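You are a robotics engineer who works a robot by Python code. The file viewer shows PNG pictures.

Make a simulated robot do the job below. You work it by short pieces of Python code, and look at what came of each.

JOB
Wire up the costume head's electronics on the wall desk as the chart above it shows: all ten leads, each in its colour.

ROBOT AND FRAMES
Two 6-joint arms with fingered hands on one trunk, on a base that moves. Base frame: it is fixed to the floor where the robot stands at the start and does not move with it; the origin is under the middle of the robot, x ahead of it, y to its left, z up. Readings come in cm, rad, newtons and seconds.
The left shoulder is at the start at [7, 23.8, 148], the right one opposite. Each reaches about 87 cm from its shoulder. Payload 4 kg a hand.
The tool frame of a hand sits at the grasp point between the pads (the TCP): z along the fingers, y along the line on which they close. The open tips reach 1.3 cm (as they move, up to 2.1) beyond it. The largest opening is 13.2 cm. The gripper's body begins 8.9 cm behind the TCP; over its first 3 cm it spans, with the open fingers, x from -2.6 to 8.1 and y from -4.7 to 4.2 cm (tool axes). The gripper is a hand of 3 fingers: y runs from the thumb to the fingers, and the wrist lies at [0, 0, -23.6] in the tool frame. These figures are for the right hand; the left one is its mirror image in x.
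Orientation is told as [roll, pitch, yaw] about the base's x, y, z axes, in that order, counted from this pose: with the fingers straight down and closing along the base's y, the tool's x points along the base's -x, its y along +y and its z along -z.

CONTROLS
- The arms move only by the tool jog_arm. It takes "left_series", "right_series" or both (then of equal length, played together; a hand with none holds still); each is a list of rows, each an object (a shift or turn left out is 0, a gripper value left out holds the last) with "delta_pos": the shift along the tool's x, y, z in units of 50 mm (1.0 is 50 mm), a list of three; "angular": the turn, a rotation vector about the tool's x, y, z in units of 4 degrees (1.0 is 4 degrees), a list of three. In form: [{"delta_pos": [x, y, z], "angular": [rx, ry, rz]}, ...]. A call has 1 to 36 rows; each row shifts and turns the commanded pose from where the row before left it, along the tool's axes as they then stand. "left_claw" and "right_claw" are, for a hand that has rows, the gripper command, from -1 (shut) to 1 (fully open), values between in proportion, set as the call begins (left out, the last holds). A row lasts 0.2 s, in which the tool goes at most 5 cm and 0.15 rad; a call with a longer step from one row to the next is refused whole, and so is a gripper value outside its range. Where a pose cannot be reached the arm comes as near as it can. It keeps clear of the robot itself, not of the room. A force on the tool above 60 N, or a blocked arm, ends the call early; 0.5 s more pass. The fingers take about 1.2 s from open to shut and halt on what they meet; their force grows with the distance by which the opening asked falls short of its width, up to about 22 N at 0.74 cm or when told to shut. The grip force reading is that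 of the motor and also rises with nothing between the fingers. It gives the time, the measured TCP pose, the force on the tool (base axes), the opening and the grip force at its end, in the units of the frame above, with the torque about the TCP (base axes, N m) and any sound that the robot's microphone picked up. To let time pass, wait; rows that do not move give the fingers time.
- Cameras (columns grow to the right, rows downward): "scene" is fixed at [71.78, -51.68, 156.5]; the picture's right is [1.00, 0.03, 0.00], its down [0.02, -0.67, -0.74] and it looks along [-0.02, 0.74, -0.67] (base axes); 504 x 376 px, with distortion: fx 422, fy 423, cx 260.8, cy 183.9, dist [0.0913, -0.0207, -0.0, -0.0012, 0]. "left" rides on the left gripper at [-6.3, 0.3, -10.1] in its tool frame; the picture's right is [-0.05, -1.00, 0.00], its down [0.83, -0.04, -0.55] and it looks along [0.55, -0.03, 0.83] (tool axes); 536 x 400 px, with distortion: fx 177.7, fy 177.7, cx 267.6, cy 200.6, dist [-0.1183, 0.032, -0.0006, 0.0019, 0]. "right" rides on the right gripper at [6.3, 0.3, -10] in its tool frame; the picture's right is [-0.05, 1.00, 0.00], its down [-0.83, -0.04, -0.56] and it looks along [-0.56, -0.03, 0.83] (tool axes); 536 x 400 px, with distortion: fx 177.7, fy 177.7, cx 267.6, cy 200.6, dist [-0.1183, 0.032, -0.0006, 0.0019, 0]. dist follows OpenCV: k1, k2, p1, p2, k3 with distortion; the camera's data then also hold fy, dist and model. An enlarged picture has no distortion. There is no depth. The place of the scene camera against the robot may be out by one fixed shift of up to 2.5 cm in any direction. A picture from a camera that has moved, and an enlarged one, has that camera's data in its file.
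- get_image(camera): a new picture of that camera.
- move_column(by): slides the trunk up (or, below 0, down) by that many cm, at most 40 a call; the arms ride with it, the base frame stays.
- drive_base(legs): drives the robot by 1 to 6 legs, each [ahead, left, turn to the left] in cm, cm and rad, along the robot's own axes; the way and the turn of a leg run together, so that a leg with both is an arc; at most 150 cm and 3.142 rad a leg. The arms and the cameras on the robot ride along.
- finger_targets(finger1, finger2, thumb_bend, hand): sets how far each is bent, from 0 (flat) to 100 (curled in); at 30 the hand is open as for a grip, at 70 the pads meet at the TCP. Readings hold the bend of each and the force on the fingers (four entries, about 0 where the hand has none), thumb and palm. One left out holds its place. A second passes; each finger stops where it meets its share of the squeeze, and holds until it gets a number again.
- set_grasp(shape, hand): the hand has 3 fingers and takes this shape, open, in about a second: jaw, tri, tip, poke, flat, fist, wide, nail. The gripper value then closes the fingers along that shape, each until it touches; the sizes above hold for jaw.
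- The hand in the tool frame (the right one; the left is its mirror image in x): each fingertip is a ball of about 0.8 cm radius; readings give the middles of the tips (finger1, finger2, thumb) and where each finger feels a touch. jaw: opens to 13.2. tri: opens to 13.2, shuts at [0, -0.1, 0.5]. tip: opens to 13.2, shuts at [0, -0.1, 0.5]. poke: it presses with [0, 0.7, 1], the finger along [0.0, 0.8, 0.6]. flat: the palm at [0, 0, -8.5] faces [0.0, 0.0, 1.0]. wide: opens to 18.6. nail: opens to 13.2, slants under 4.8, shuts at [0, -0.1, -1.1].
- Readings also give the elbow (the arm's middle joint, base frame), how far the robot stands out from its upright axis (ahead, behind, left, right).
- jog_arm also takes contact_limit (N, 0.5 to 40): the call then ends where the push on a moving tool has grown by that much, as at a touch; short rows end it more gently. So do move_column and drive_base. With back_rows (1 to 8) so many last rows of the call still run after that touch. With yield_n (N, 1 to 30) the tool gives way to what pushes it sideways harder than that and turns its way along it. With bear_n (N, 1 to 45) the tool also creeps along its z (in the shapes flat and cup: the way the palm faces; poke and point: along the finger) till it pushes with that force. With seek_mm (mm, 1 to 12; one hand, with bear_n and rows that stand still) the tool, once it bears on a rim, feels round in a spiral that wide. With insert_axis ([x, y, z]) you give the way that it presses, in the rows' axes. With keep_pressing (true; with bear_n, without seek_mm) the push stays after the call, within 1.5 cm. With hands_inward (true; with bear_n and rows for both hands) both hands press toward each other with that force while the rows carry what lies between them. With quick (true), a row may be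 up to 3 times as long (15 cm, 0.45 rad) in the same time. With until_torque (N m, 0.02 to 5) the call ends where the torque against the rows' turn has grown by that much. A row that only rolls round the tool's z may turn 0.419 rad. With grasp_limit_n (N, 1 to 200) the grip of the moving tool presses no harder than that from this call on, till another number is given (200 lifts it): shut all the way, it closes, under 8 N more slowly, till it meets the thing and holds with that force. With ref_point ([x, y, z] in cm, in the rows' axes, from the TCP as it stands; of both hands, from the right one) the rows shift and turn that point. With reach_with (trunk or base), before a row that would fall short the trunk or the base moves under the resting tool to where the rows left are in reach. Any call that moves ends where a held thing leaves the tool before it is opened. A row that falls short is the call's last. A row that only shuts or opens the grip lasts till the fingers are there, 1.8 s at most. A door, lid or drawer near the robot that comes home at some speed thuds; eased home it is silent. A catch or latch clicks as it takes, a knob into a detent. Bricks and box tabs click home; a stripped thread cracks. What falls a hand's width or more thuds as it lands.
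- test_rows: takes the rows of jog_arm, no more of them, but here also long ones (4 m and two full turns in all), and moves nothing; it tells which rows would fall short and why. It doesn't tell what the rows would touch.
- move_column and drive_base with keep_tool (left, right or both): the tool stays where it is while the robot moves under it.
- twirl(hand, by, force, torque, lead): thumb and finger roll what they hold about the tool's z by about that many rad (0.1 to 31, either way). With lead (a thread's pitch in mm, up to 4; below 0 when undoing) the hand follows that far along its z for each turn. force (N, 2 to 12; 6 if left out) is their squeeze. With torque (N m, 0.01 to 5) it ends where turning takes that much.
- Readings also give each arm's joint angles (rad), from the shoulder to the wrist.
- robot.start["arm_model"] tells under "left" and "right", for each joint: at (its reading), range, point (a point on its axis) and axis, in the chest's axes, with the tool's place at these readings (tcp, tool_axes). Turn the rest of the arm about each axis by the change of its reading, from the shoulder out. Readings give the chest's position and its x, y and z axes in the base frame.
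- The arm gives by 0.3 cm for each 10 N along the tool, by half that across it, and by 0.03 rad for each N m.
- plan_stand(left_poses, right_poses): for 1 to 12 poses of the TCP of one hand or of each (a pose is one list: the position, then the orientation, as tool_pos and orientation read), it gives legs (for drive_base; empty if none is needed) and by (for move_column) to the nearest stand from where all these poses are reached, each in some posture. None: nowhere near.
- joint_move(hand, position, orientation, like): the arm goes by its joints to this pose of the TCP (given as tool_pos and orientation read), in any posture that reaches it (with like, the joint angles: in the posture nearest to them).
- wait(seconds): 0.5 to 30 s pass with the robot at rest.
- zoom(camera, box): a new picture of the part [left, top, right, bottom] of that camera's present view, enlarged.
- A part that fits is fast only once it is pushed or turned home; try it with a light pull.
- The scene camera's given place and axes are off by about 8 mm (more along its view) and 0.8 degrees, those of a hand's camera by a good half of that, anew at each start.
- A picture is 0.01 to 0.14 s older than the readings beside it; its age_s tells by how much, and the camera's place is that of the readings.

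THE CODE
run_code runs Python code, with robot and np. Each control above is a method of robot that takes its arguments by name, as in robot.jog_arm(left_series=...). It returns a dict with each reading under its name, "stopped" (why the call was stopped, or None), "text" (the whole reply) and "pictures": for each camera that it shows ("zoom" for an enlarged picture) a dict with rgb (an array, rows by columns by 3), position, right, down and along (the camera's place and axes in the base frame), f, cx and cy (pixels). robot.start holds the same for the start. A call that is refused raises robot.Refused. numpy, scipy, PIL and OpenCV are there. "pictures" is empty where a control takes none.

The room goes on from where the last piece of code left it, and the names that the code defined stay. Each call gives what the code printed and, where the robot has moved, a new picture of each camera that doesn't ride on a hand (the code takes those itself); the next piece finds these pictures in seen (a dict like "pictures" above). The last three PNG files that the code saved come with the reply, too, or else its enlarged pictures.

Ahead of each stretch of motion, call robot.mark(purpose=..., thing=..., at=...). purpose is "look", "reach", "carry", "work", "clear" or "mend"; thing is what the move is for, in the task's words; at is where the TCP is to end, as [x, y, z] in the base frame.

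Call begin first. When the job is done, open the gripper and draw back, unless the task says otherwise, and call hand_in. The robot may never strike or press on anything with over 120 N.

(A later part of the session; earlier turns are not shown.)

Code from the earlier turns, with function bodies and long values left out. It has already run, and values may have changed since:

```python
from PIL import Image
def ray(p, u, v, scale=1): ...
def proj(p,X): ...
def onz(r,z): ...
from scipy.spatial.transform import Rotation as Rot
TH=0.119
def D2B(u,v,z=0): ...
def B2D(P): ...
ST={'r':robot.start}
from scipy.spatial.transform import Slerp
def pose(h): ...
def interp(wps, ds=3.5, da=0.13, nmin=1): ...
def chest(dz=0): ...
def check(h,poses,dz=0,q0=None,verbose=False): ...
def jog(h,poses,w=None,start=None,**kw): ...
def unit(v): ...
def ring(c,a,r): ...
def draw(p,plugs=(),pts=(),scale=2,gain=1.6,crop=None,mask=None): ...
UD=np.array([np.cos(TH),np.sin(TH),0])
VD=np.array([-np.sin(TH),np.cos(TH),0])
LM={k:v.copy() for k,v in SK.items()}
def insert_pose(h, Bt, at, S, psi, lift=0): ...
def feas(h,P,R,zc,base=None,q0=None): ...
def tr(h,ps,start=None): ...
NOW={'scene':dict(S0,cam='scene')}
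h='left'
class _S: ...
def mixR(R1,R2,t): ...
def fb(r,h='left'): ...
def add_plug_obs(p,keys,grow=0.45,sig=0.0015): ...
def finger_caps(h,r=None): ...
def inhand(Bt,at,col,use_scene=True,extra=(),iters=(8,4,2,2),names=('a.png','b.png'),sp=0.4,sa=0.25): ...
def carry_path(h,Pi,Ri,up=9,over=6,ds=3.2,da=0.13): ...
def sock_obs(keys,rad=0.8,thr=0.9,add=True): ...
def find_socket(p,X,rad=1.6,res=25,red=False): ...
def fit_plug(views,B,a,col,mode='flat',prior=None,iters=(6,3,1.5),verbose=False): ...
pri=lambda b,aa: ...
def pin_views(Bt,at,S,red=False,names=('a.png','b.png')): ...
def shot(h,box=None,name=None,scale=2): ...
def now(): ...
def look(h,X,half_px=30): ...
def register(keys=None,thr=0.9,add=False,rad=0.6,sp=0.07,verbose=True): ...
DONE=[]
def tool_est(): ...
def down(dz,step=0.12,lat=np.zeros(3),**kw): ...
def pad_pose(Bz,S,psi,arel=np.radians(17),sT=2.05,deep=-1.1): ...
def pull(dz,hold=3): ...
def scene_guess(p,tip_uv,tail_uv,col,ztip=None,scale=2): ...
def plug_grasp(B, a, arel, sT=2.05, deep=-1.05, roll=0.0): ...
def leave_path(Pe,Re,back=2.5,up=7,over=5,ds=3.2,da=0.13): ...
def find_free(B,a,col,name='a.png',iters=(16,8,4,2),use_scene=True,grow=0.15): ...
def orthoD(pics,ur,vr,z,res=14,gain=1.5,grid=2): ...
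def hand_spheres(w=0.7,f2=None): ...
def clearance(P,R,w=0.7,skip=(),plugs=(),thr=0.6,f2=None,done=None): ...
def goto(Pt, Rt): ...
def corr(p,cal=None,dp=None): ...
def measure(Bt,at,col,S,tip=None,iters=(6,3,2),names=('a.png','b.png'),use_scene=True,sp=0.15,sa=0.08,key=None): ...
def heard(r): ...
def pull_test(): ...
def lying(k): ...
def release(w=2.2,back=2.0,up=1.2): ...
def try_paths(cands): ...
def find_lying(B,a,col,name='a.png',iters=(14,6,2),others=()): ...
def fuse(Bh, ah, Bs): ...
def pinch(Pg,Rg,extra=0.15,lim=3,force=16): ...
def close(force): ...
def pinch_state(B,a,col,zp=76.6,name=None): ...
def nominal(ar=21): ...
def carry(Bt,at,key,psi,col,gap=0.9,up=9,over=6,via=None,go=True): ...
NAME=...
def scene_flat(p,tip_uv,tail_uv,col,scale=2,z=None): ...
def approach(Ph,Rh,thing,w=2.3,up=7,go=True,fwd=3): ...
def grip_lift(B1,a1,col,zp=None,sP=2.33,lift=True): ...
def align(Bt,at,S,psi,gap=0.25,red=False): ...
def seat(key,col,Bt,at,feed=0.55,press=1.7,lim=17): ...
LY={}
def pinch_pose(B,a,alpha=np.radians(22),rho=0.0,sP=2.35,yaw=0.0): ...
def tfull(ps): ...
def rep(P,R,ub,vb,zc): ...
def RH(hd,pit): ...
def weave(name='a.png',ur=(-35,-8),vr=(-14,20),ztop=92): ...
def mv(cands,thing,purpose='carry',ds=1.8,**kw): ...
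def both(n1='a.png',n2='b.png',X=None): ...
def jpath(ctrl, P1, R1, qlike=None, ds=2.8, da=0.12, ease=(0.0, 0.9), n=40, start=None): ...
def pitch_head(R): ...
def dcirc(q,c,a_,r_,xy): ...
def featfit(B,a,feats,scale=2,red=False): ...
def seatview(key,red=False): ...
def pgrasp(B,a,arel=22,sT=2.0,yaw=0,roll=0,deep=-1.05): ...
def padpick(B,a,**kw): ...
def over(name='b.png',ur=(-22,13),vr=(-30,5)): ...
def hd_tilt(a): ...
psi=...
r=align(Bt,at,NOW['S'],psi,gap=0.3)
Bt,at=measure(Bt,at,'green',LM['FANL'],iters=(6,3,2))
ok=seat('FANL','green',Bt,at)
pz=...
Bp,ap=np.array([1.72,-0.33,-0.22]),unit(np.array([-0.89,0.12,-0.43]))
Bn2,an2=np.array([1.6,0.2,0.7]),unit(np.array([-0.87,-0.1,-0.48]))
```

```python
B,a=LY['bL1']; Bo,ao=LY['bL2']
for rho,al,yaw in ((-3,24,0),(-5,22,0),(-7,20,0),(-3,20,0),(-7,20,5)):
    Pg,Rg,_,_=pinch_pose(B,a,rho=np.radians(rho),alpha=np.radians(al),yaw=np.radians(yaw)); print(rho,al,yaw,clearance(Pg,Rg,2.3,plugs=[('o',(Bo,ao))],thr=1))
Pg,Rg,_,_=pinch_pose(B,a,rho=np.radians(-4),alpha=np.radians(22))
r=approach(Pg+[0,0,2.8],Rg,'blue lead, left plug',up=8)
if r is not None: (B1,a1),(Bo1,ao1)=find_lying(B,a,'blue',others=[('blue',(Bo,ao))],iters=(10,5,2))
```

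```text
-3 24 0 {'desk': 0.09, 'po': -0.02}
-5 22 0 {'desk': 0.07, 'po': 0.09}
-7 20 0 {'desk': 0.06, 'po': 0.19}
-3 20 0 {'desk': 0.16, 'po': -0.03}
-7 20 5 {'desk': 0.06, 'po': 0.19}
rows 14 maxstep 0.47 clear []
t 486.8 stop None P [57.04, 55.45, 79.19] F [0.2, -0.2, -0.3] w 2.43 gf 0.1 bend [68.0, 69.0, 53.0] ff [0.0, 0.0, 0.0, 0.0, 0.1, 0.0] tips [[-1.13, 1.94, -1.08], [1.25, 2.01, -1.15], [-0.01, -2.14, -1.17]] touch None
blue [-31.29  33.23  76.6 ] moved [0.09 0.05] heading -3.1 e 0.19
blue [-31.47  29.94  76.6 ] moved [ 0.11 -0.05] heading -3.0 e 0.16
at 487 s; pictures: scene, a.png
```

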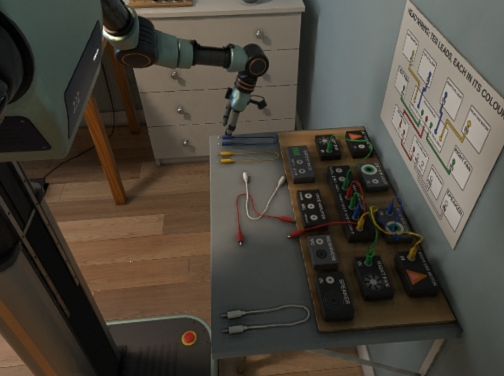

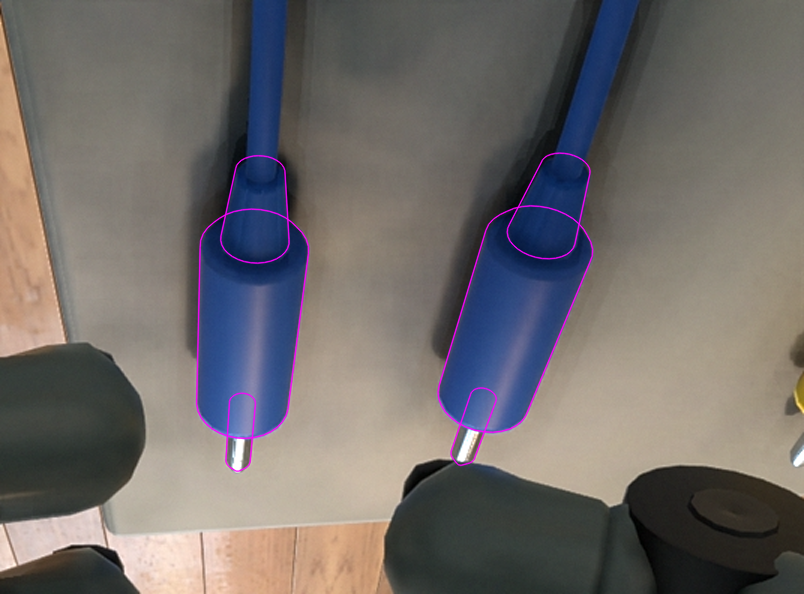

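```python
Bm=B1*0.6+B*0.4
Pg,Rg,_,_=pinch_pose(Bm,a1,rho=np.radians(-5),alpha=np.radians(21))
r=pinch(Pg,Rg,extra=0.5,lim=2.5)
B_,a_,s_,l_=pinch_state(Bm,a1,'blue',name='b.png')
if abs(s_-2.35)<0.3 and abs(l_)<0.35:
    r=grip_lift(Bm,a1,'blue')
    Bt,at=nominal(21); P,R=tool_est(); Bf,af=find_free(P+R@Bt,R@at,'blue',iters=(10,5,3,2)); P,R=tool_est(); print(R.T@(Bf-P),R.T@af)
```

```text
t 489.9 stop stopped in row 13 (left hand): the force on the tool changed by as much as was asked; the commanded pose now lies on the row's line, as far along as the tool got P [57.18, 55.44, 76.44] F [-0.3, -0.6, 0.3] w 2.43 gf 0.1 bend [68.0, 69.0, 53.0] ff [0.1, 0.0, 0.1, 0.1, 0.3, 0.1] tips [[-1.13, 1.94, -1.08], [1.25, 2.01, -1.15], [0.06, -2.0, -1.25]] touch None
  >> ["stopped in row 13 (left hand): the force on the tool changed by as much as was asked; the commanded pose now lies on the row's line, as far along as the tool got"]
pose err [ 0.02  0.09 -0.06]
blue [-31.34  33.26  76.6 ] moved [-0.01  0.05] heading -2.9 e 0.16
pinch at s 2.39 lat 0.05 dz -0.04
blue [-31.34  33.27  76.6 ] moved [-0.02  0.06] heading -3.0 e 0.14
pinch at s 2.39 lat 0.05 dz -0.04
t 491.9 stop None P [57.11, 55.34, 76.52] F [0.04, -0.27, 0.66] w 0.4 gf 13.8 bend [73.0, 75.0, 58.0] ff [4.9, 7.2, 0.0, 0.0, 12.0, 0.0] tips [[-1.21, 0.95, -1.14], [1.18, 0.79, -1.2], [0.02, -1.28, -1.05]] touch [[-0.71, 0.51, -0.46], [0.72, 0.29, -0.41], [-0.1, -0.65, -0.22]]
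t 493.2 stop None P [57.17, 55.23, 79.05] F [0.4, 1.2, -0.2] w 0.05 gf 14.1 bend [72.0, 78.0, 88.0] ff [9.3, 0.0, 0.1, 0.0, 9.6, 0.0] tips [[-1.27, 1.26, -0.96], [1.19, 0.1, -1.41], [-0.03, -1.08, -1.21]] touch [[-0.69, 0.64, -0.22], None, [-0.59, -0.36, -0.41]]
plug [-31.38  33.26  79.16] heading -2.0 tilt -1.1 tip z 79.19 e 0.23
[1.75 0.03 0.52] [-0.94  0.02 -0.34]
at 493 s; pictures: scene, b.png, a.png
```

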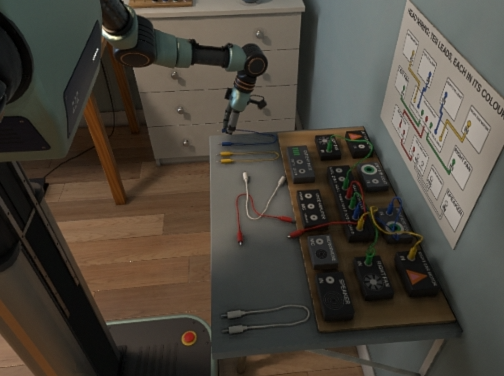

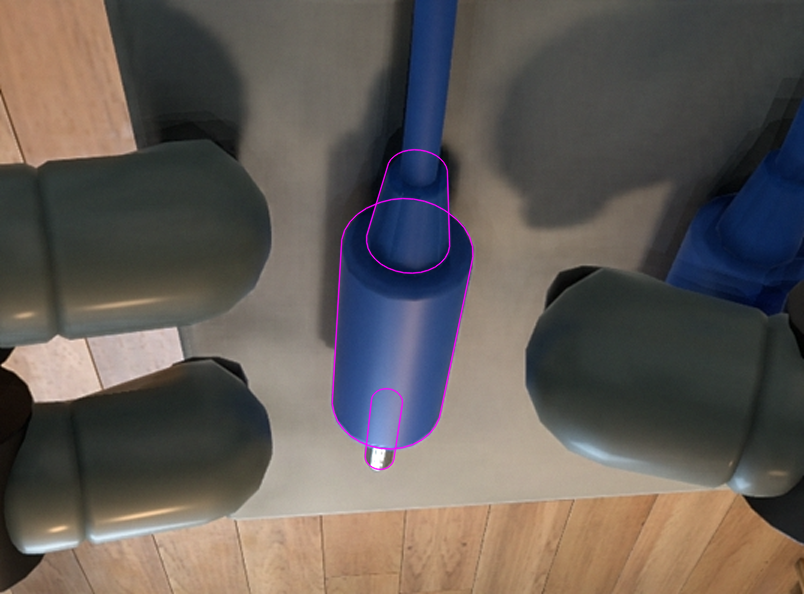

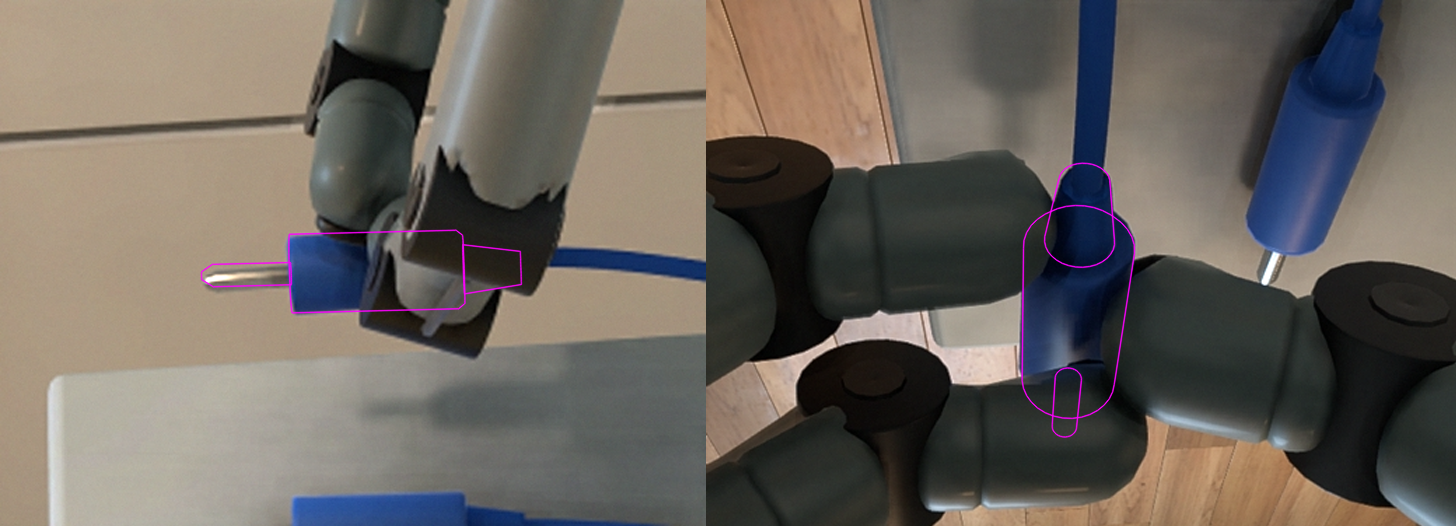

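```python
from scipy.interpolate import CubicSpline
def spath(wps,ds=2.6,da=0.12,n=60):
    P,R=pose(h); W=[(P,R)]+wps; X=np.array([w[0] for w in W]); L=np.r_[0,np.cumsum(np.linalg.norm(np.diff(X,axis=0),axis=1))]
    cs=CubicSpline(L,X,bc_type='natural'); k=[i for i,w in enumerate(W) if w[1] is not None]; sl=Slerp(L[k],Rot.from_matrix([W[i][1] for i in k]))
    t=np.linspace(0,L[-1],n); return interp(list(zip(cs(t),sl(np.minimum(t,L[-1])).as_matrix())),ds,da)
Bt,at=R.T@(Bf-P),R.T@af; psi=TH+np.radians(-23); Pi,Ri=insert_pose(h,Bt,at,LM['EYEL'],psi,lift=1.4+1.1)
print(clearance(*insert_pose(h,Bt,at,LM['EYEL'],psi),0.7),clearance(*insert_pose(h,Bt,at,LM['EYEL'],psi),2.3))
Rt=RH(0,78)
ps=spath([(D2B(-29,32,91),RH(0,90)),(D2B(-26.5,28,102.5),RH(0,82)),(D2B(-23.5,21,107),Rt),(D2B(-23,17.5,104.5),Rt),(D2B(-20.5,16,100),mixR(Rt,Ri,0.12)),(D2B(-12,12,96),None),(Pi+[0,0,5.5]-UD*2,mixR(Rt,Ri,0.93)),(Pi,Ri)],ds=2.4)
t=tr(h,ps); print(len(ps),t,check(h,ps),[(i,c) for i,c in enumerate([clearance(p_,r_,0.7,thr=0.6) for p_,r_ in ps]) if c])
if 'short' not in t and len(ps)<=36:
    robot.mark(purpose='carry',thing='blue lead, plug to '+NAME['EYEL'],at=(Pi-[0,0,2.5]).tolist()); r=jog(h,ps); fb(r)
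    register(add=True,sp=0.12); Bt,at=measure(Bt,at,'blue',LM['EYEL'],iters=(12,6,3,2),sp=0.3,sa=0.15)
    pz=over(ur=(-32,13),vr=(0,34))
```

```text
{'ctl': 0.23} {'ctl': 0.24}
31 left hand would fall short: row 6, 7, 8, 9, 10, 11, 31 (row 6: the arm can't take that pose from this posture; short by 2.4 cm and 0.035 rad; another posture of the arm reaches the last pose; with reach_with the robot looks for a place from which the rows are in reach) (np.float64(3.73), np.float64(0.148), np.float64(0.43), array([ 0.07,  0.18,  0.  ,  1.15,  1.68, -0.45, -0.1 ])) []
at 493 s; pictures: scene
```

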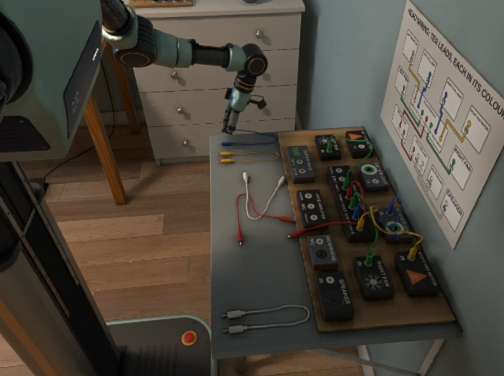

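```python
for A,Bw,C in (((-28,29,90),(-25.5,23.5,101),(-23.5,19.5,107)),((-27,28,90),(-24,22,101),(-23,18.5,107)),((-26,27,90),(-24,21,100),(-23,18,107))):
  for p1,p2 in ((88,84),(80,80),(95,88)):
    ps=spath([(D2B(*A),RH(0,p1)),(D2B(*Bw),RH(0,p2)),(D2B(*C),RH(0,80)),(D2B(-22.5,17,104),Rt),(D2B(-20,15.5,99.5),mixR(Rt,Ri,0.12)),(D2B(-12,12,96),None),(Pi+[0,0,5.5]-UD*2,mixR(Rt,Ri,0.9)),(Pi,Ri)],ds=2.4)
    t=tr(h,ps); print(A,p1,len(ps),t[:140],check(h,ps)[:3])
```

```text
(-28, 29, 90) 88 30 left hand would fall short: row 7, 8, 9, 10, 11, 12 (row 7: the arm can't take that pose from this posture; short by 1.6 cm and 0.017 rad; a (np.float64(1.01), np.float64(0.16), np.float64(0.4))
(-28, 29, 90) 80 30 left hand would fall short: row 5, 6, 7, 8, 9, 10, 11, 12, 13, 29, 30 (row 5: the arm can't take that pose from this posture; short by 0.9 c (np.float64(1.77), np.float64(0.16), np.float64(0.4))
(-28, 29, 90) 95 30 left hand would fall short: row 11, 12, 17, 18, 19, 20, 21, 22, 23, 24, 25, 26, 27, 28, 29 (row 11: the arm can't take that pose from this p (np.float64(0.52), np.float64(0.16), np.float64(0.4))
(-27, 28, 90) 88 30 every row is in reach (np.float64(0.0), np.float64(0.162), np.float64(0.37))
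(-27, 28, 90) 80 30 left hand would fall short: row 6, 7, 9, 10, 11, 12, 13, 30 (row 6: the arm can't take that pose from this posture; short by 0.6 cm and 0.01 (np.float64(11.93), np.float64(0.0), np.float64(1.69))
(-27, 28, 90) 95 30 every row is in reach (np.float64(0.0), np.float64(0.162), np.float64(0.37))
(-26, 27, 90) 88 30 every row is in reach (np.float64(0.0), np.float64(0.16), np.float64(0.37))
(-26, 27, 90) 80 30 every row is in reach (np.float64(0.0), np.float64(0.158), np.float64(0.37))
(-26, 27, 90) 95 30 every row is in reach (np.float64(0.0), np.float64(0.16), np.float64(0.37))
at 493 s; pictures: scene
```

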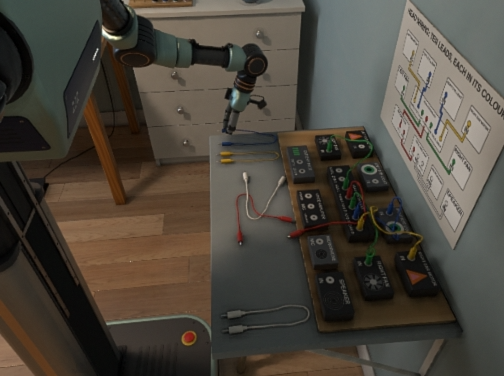

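```python
ps=spath([(D2B(-26.5,27.5,90),RH(0,92)),(D2B(-24,21.5,100),RH(0,86)),(D2B(-23,18,107),RH(0,80))],ds=2.0); t=tr(h,ps); print(len(ps),t)
if 'short' not in t:
    robot.mark(purpose='carry',thing='blue lead, plug to '+NAME['EYEL'],at=(Pi-[0,0,2.5]).tolist()); r=jog(h,ps); fb(r)
    pl,pz=both(X=[D2B(-34,8,76),D2B(-34,34,76),D2B(-12,8,76),D2B(-12,34,76)])
```

```text
17 every row is in reach
t 497.2 stop None P [65.49, 41.14, 107.0] F [0.2, -0.4, -0.9] w 0.01 gf 13.8 bend [73.0, 79.0, 87.0] ff [10.5, 0.0, 0.0, 0.1, 11.3, 0.0] tips [[-1.19, 1.13, -0.99], [1.19, -0.01, -1.38], [0.03, -1.06, -1.04]] touch [[-0.72, 0.73, -0.29], None, [-0.52, -0.43, -0.34]]
at 500 s; pictures: scene, a.png, b.png
```

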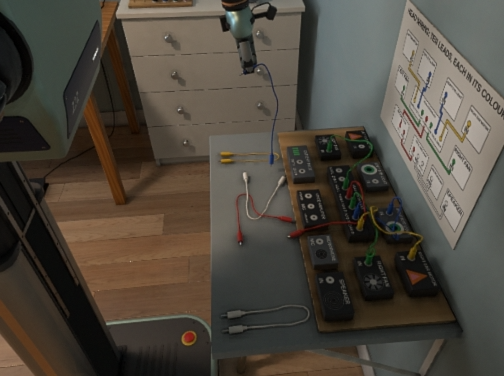

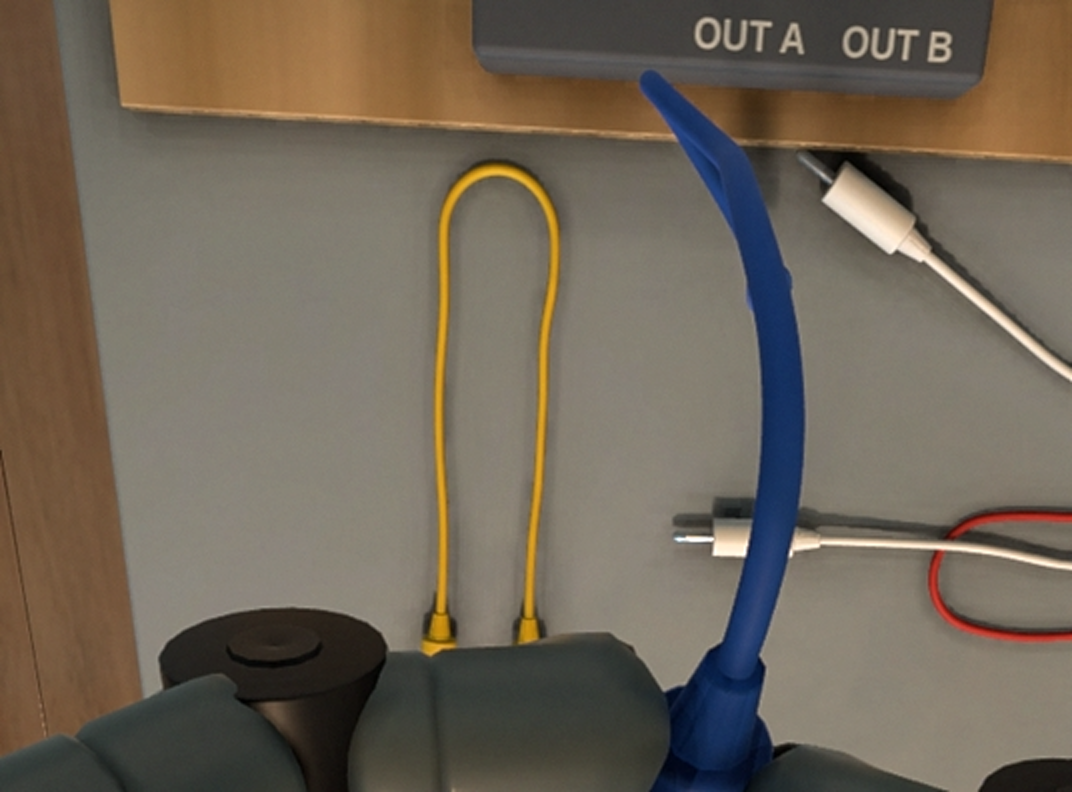

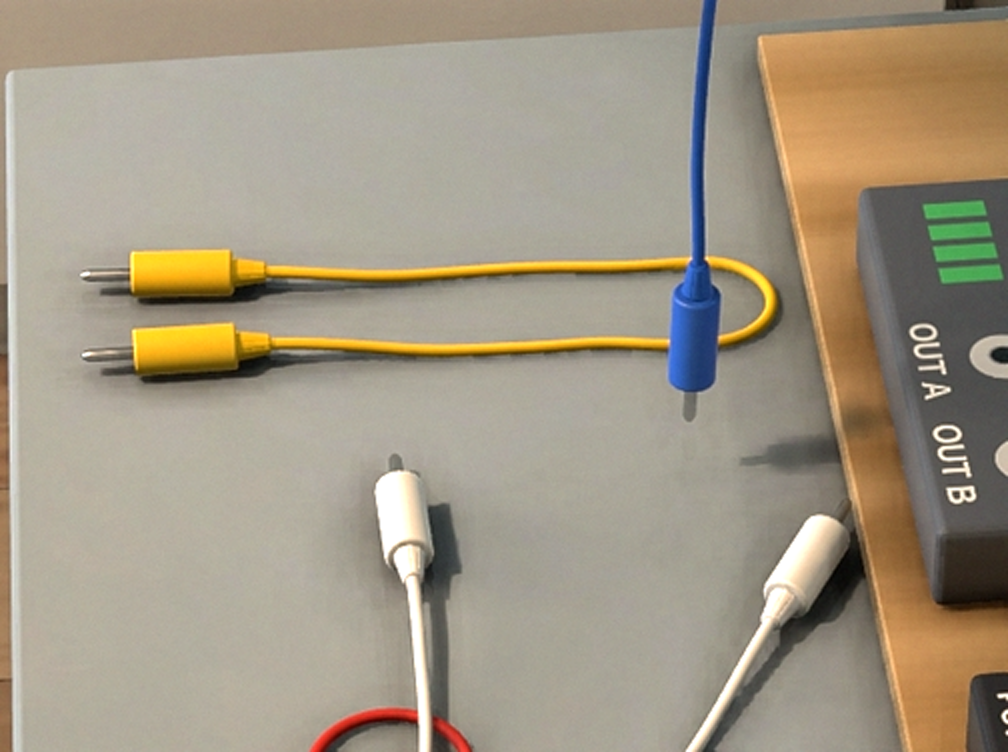

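```python
cands=[spath([(D2B(-24,19.6,103.5),RH(0,82)),(D2B(-21.5,18.5,99.5),mixR(Rt,Ri,0.06)),(D2B(-12,14.5,96),None),(Pi+[0,0,5.5]-UD*2+VD*0.7,mixR(Rt,Ri,0.9)),(Pi,Ri)],ds=2.2),
       spath([(D2B(-23.3,19,103.5),RH(0,82)),(D2B(-21,18,99.5),mixR(Rt,Ri,0.06)),(D2B(-12,14.5,96),None),(Pi+[0,0,5.5]-UD*2+VD*0.7,mixR(Rt,Ri,0.85)),(Pi,Ri)],ds=2.0,da=0.09)]
ps=try_paths(cands)
if ps:
    print(len(ps),check(h,ps),[(i,c) for i,c in enumerate([clearance(p_,r_,0.7,thr=0.6) for p_,r_ in ps]) if c])
    r=jog(h,ps); fb(r)
    register(add=True,sp=0.12); Bt,at=measure(Bt,at,'blue',LM['EYEL'],iters=(12,6,3,2),sp=0.3,sa=0.15)
    pz=over(ur=(-26,13),vr=(0,30))
```

```text
19 (np.float64(0.0), np.float64(0.178), np.float64(0.33), array([ 0.07,  0.18,  0.  ,  1.15,  1.68, -0.45, -0.1 ])) []
t 505.1 stop None P [89.72, 32.87, 84.21] F [0.1, -0.4, 0.1] w 0.01 gf 13.9 bend [72.0, 79.0, 88.0] ff [10.5, 0.0, 0.0, 0.0, 12.3, 0.0] tips [[-1.2, 1.19, -0.84], [1.17, -0.13, -1.41], [-0.04, -1.02, -1.04]] touch [[-0.72, 0.68, -0.18], None, [-0.37, -0.49, -0.37]]
reg {'AMPS': [0.01, 0.03], 'LEAR': [0.03, 0.03], 'LEYE': [0.03, 0.02]} dp [-0.01 -0.03 -0.01]
pin tip - socket (u,v,z) [ 0.05 -0.    1.24] axis [-0.05 -0.02  1.  ] e 0.16 tool [1.62 0.12 0.56] [-0.93 -0.02 -0.37]
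at 505 s; pictures: scene, a.png, b.png
```

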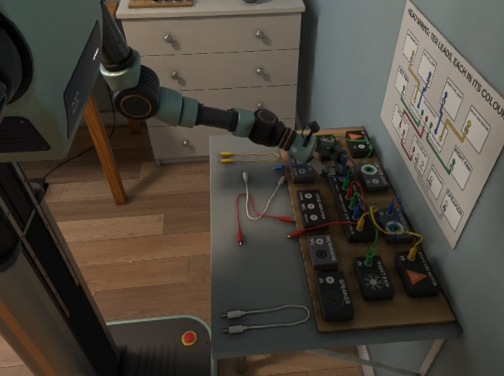

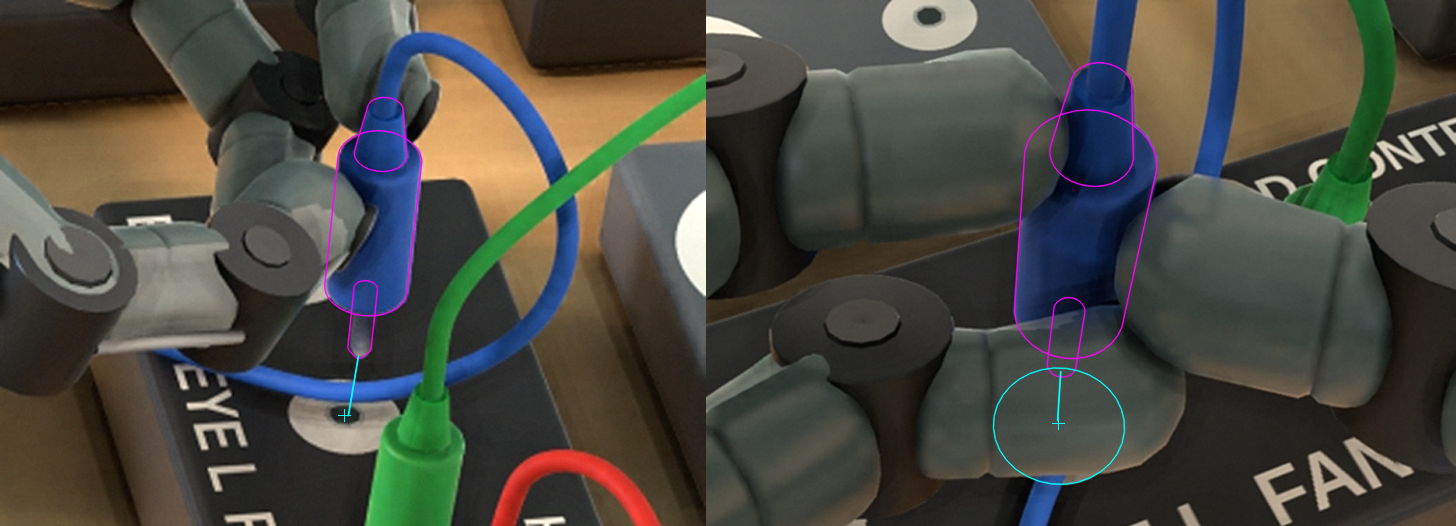

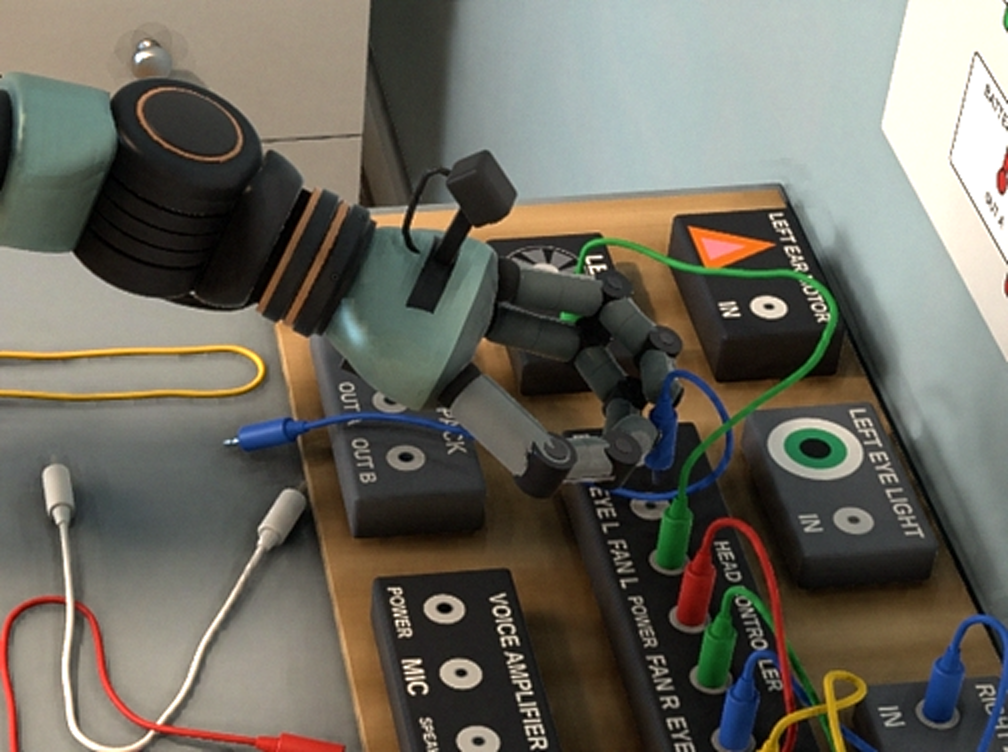

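```python
S=LM['EYEL']; box=[S+UD*5-VD*4+[0,0,6],S-UD*6+VD*5,S-UD*6-VD*4,S+UD*5+VD*5+[0,0,6]]
pa=look('left',box,4); ps_=look('scene',box,2); qa,qs=corr(pa,dp=NOW['dp']),corr(ps_)
Image.fromarray(draw(qa,pts=[S],gain=1.6,scale=2)).save('a.png'); Image.fromarray(draw(qs,pts=[S],gain=2,scale=2)).save('b.png')
```

```text
at 505 s; pictures: a.png, b.png
```

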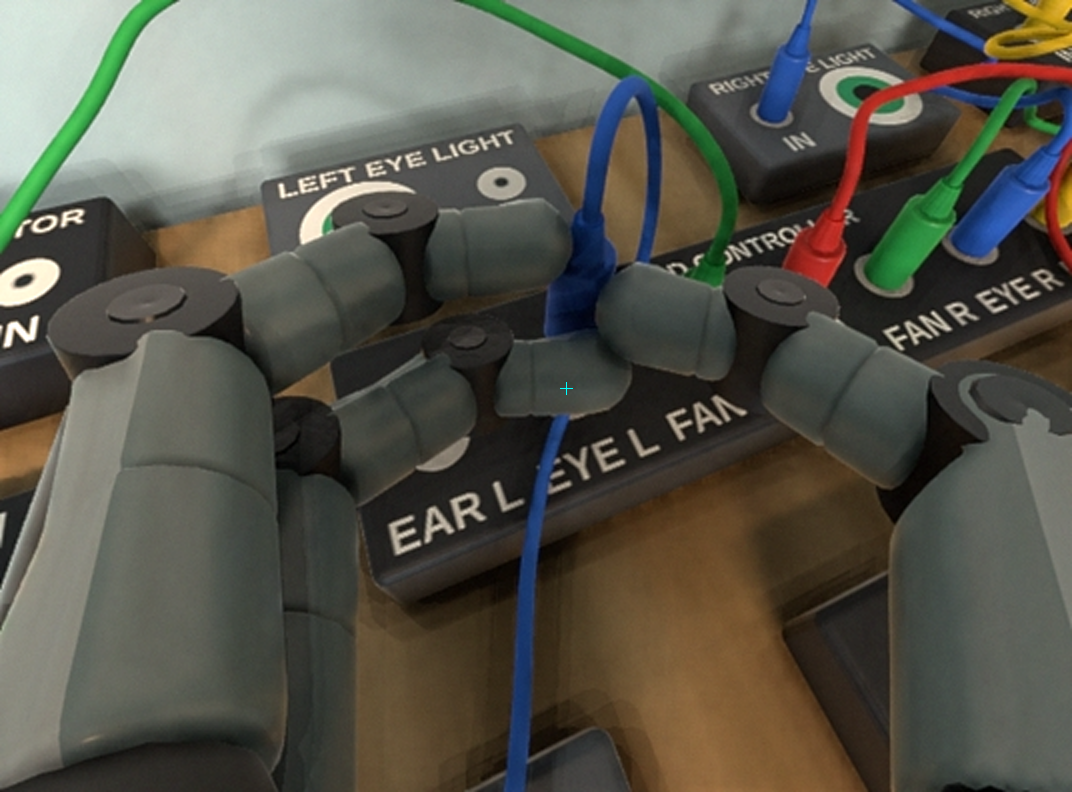

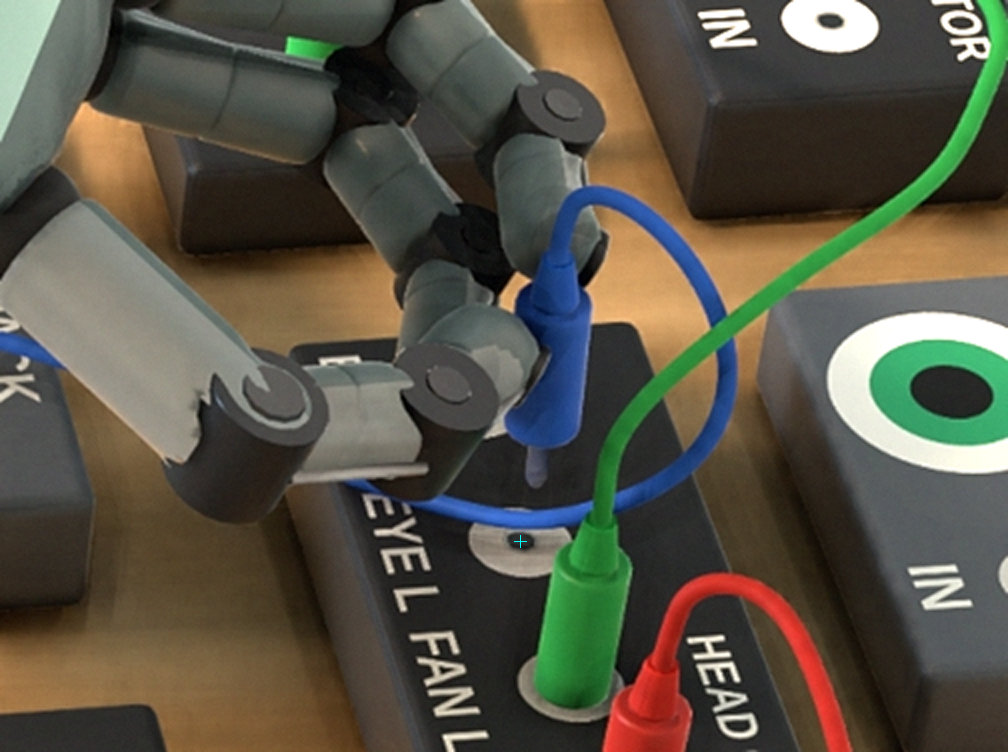

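```python
def cable3d(qs,ptsS,qa,ptsA,scale=2):
    A=np.array(ptsA,float); L=np.r_[0,np.cumsum(np.linalg.norm(np.diff(A,axis=0),axis=1))]; cs=CubicSpline(L,A)(np.linspace(0,L[-1],400)); out=[]
    for uv in ptsS:
        o,d=ray(qs,*uv,scale); zs=np.linspace(76,92,800); X=np.array([onz((o,d),z) for z in zs]); pr=(proj(qa,X)+0.5)*scale-0.5
        D=np.linalg.norm(pr[:,None]-cs[None],axis=2).min(1); i=D.argmin(); out.append(X[i]); print(uv,B2D(X[i]),round(D[i],1))
    return np.array(out)
_=cable3d(qs,[(360,487),(440,507),(480,516),(520,520),(560,518),(630,498),(690,460),(722,410),(725,350)],qa,[(516,780),(523,640),(535,520),(548,455),(563,418),(600,352),(632,295),(645,262),(654,200),(655,140)])
print(B2D(S))
```

```text
(360, 487) [-2.33  8.68 79.74] 0.5
(440, 507) [-1.18  7.83 79.94] 0.3
(480, 516) [-0.68  7.23 80.23] 0.5
(520, 520) [-0.22  6.55 80.71] 0.1
(560, 518) [ 0.19  5.82 81.37] 0.4
(630, 498) [ 0.9   4.73 82.71] 0.1
(690, 460) [ 1.6   4.29 83.85] 0.8
(722, 410) [ 1.96  4.25 84.91] 0.5
(725, 350) [ 1.97  4.63 85.83] 17.6
[ 0.01  6.99 79.81]
at 505 s; pictures: none, as the robot has not moved
```

```python
psi=TH+np.radians(-37)
Pi,Ri=insert_pose(h,Bt,at,LM['EYEL'],psi); print(clearance(Pi,Ri,0.7),clearance(Pi,Ri,2.3),feas(h,Pi,Ri,chest()[0][2],q0=ST['r']['left_joint angles']))
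r=align(Bt,at,LM['EYEL'],psi,gap=0.3); fb(r)
register(sp=0.12); Bt,at=measure(Bt,at,'blue',LM['EYEL'],iters=(6,3,2))
def closeup(S,names=('b.png','c.png')):
    box=[S+UD*4-VD*3+[0,0,5],S-UD*4+VD*4,S-UD*4-VD*3,S+UD*4+VD*4+[0,0,5]]
    pa=look('left',box,4); ps_=look('scene',box,2); qa,qs=corr(pa,dp=NOW['dp']),corr(ps_)
    Image.fromarray(draw(qa,pts=[S,ring(S,[0,0,1],0.62)],gain=1.6,scale=2)).save(names[0]); Image.fromarray(draw(qs,pts=[S,ring(S,[0,0,1],0.62)],gain=2,scale=2)).save(names[1]); return qa,qs
qa,qs=closeup(LM['EYEL'])
```

```text
{'ctl': 0.13} {'ctl': 0.12} (array([ 0.25,  0.24,  0.  ,  0.84,  1.76, -0.75, -0.27]), np.float64(6.725618579095243e-10), np.float64(0.6381297295576355))
t 506.4 stop None P [89.89, 32.94, 83.18] F [-0.1, 0.3, -1.1] w 0.01 gf 13.9 bend [72.0, 79.0, 87.0] ff [11.6, 0.0, 0.0, 0.0, 13.0, 0.0] tips [[-1.2, 1.19, -0.84], [1.17, -0.13, -1.41], [-0.04, -1.02, -1.04]] touch [[-0.62, 0.69, -0.15], None, [-0.39, -0.55, -0.34]]
reg {'AMPS': [0.01, -0.12], 'LEYE': [0.04, -0.04], 'MIC': [0.0, -0.16]} dp [-0.01  0.04 -0.04]
pin tip - socket (u,v,z) [0.26 0.14 0.25] axis [-0.04 -0.01  1.  ] e 0.13 tool [1.59 0.15 0.61] [-0.92 -0.05 -0.4 ]
at 507 s; pictures: scene, a.png, b.png, c.png
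```

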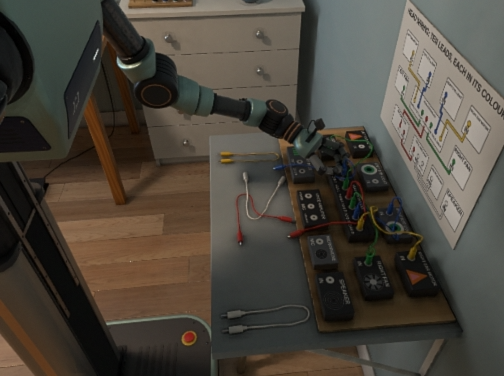

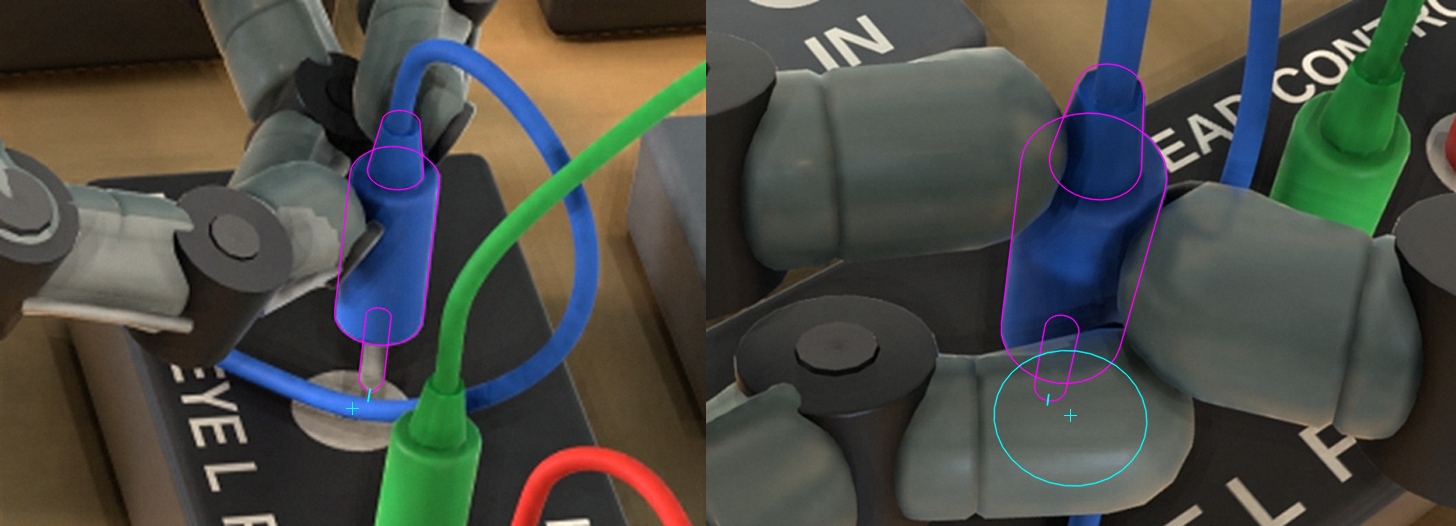

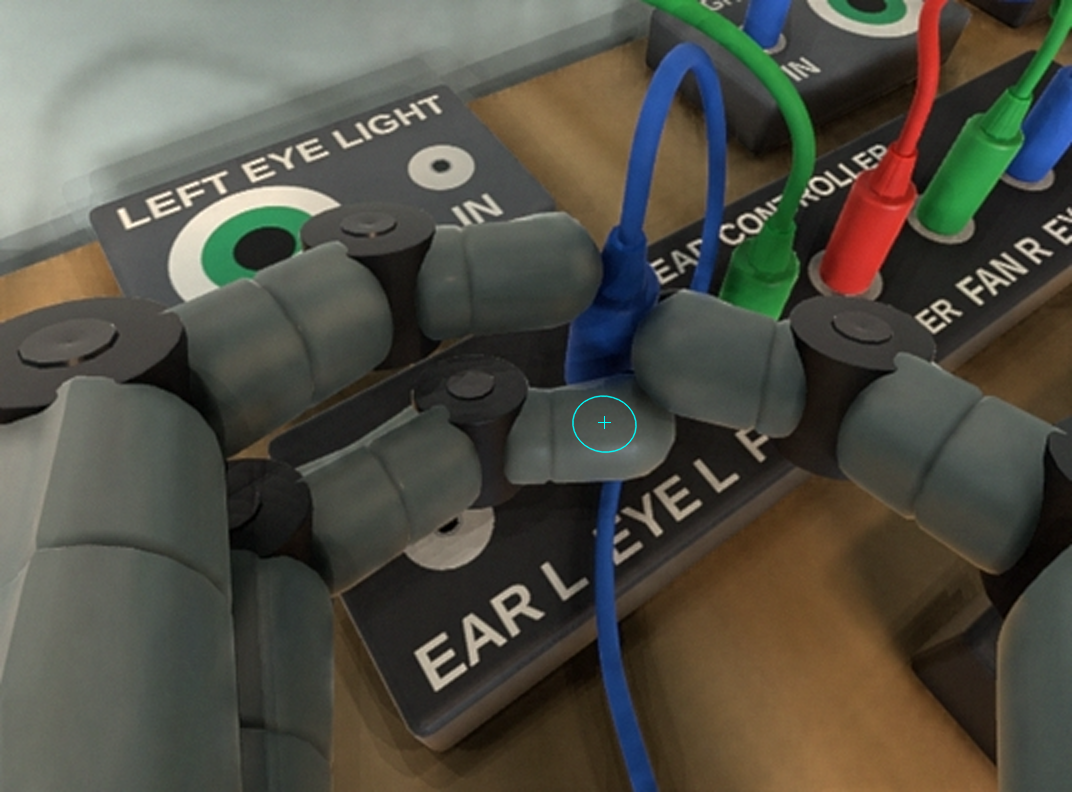

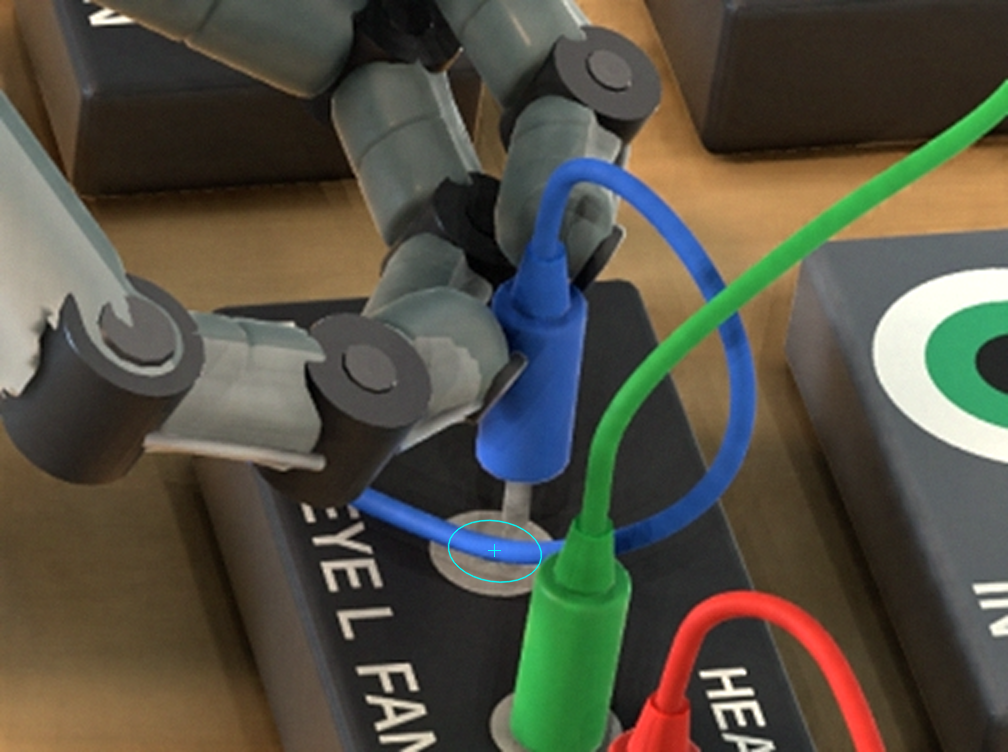

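```python
P,R=pose(h); d=NOW['d']; dn=unit(-UD*0.55-VD*0.83); z=np.array([0,0,1.])
P0=P-z*0.1; Pe=P0+dn*2.3; Pb=P-UD*d[0]-VD*d[1]
print(clearance(Pe,R,0.7,thr=0.8))
ps=[(P0,R)]+[(P0+dn*s,R) for s in (0.4,0.9,1.4,1.9,2.3,2.3)]+[(Pe+(Pb-Pe)*s+z*0.05,R) for s in (0.25,0.5,0.75,1.0)]
robot.mark(purpose='work',thing='blue cable, brushed off the socket',at=Pb.tolist())
r=jog(h,ps,contact_limit=4); fb(r)
register(sp=0.12); Bt,at=measure(Bt,at,'blue',LM['EYEL'],iters=(6,3,2))
qa,qs=closeup(LM['EYEL'])
```

```text
{}
t 509.1 stop None P [89.71, 32.83, 83.28] F [0.0, 0.4, 0.1] w 0.01 gf 13.5 bend [73.0, 79.0, 86.0] ff [10.3, 0.1, 0.0, 0.0, 12.8, 0.0] tips [[-1.2, 1.0, -1.17], [1.17, -0.13, -1.41], [-0.06, -1.07, -0.91]] touch [[-0.67, 0.53, -0.33], None, [-0.2, -0.57, -0.62]]
reg {'AMPS': [-0.04, -0.01], 'LEAR': [-0.08, -0.03], 'LEYE': [-0.06, 0.01], 'MIC': [-0.04, -0.03]} dp [0.05 0.02 0.01]
pin tip - socket (u,v,z) [0.35 0.15 0.39] axis [-0.14 -0.08  0.99] e 0.13 tool [1.55 0.26 0.66] [-0.89 -0.16 -0.43]
at 509 s; pictures: scene, a.png, b.png, c.png
```

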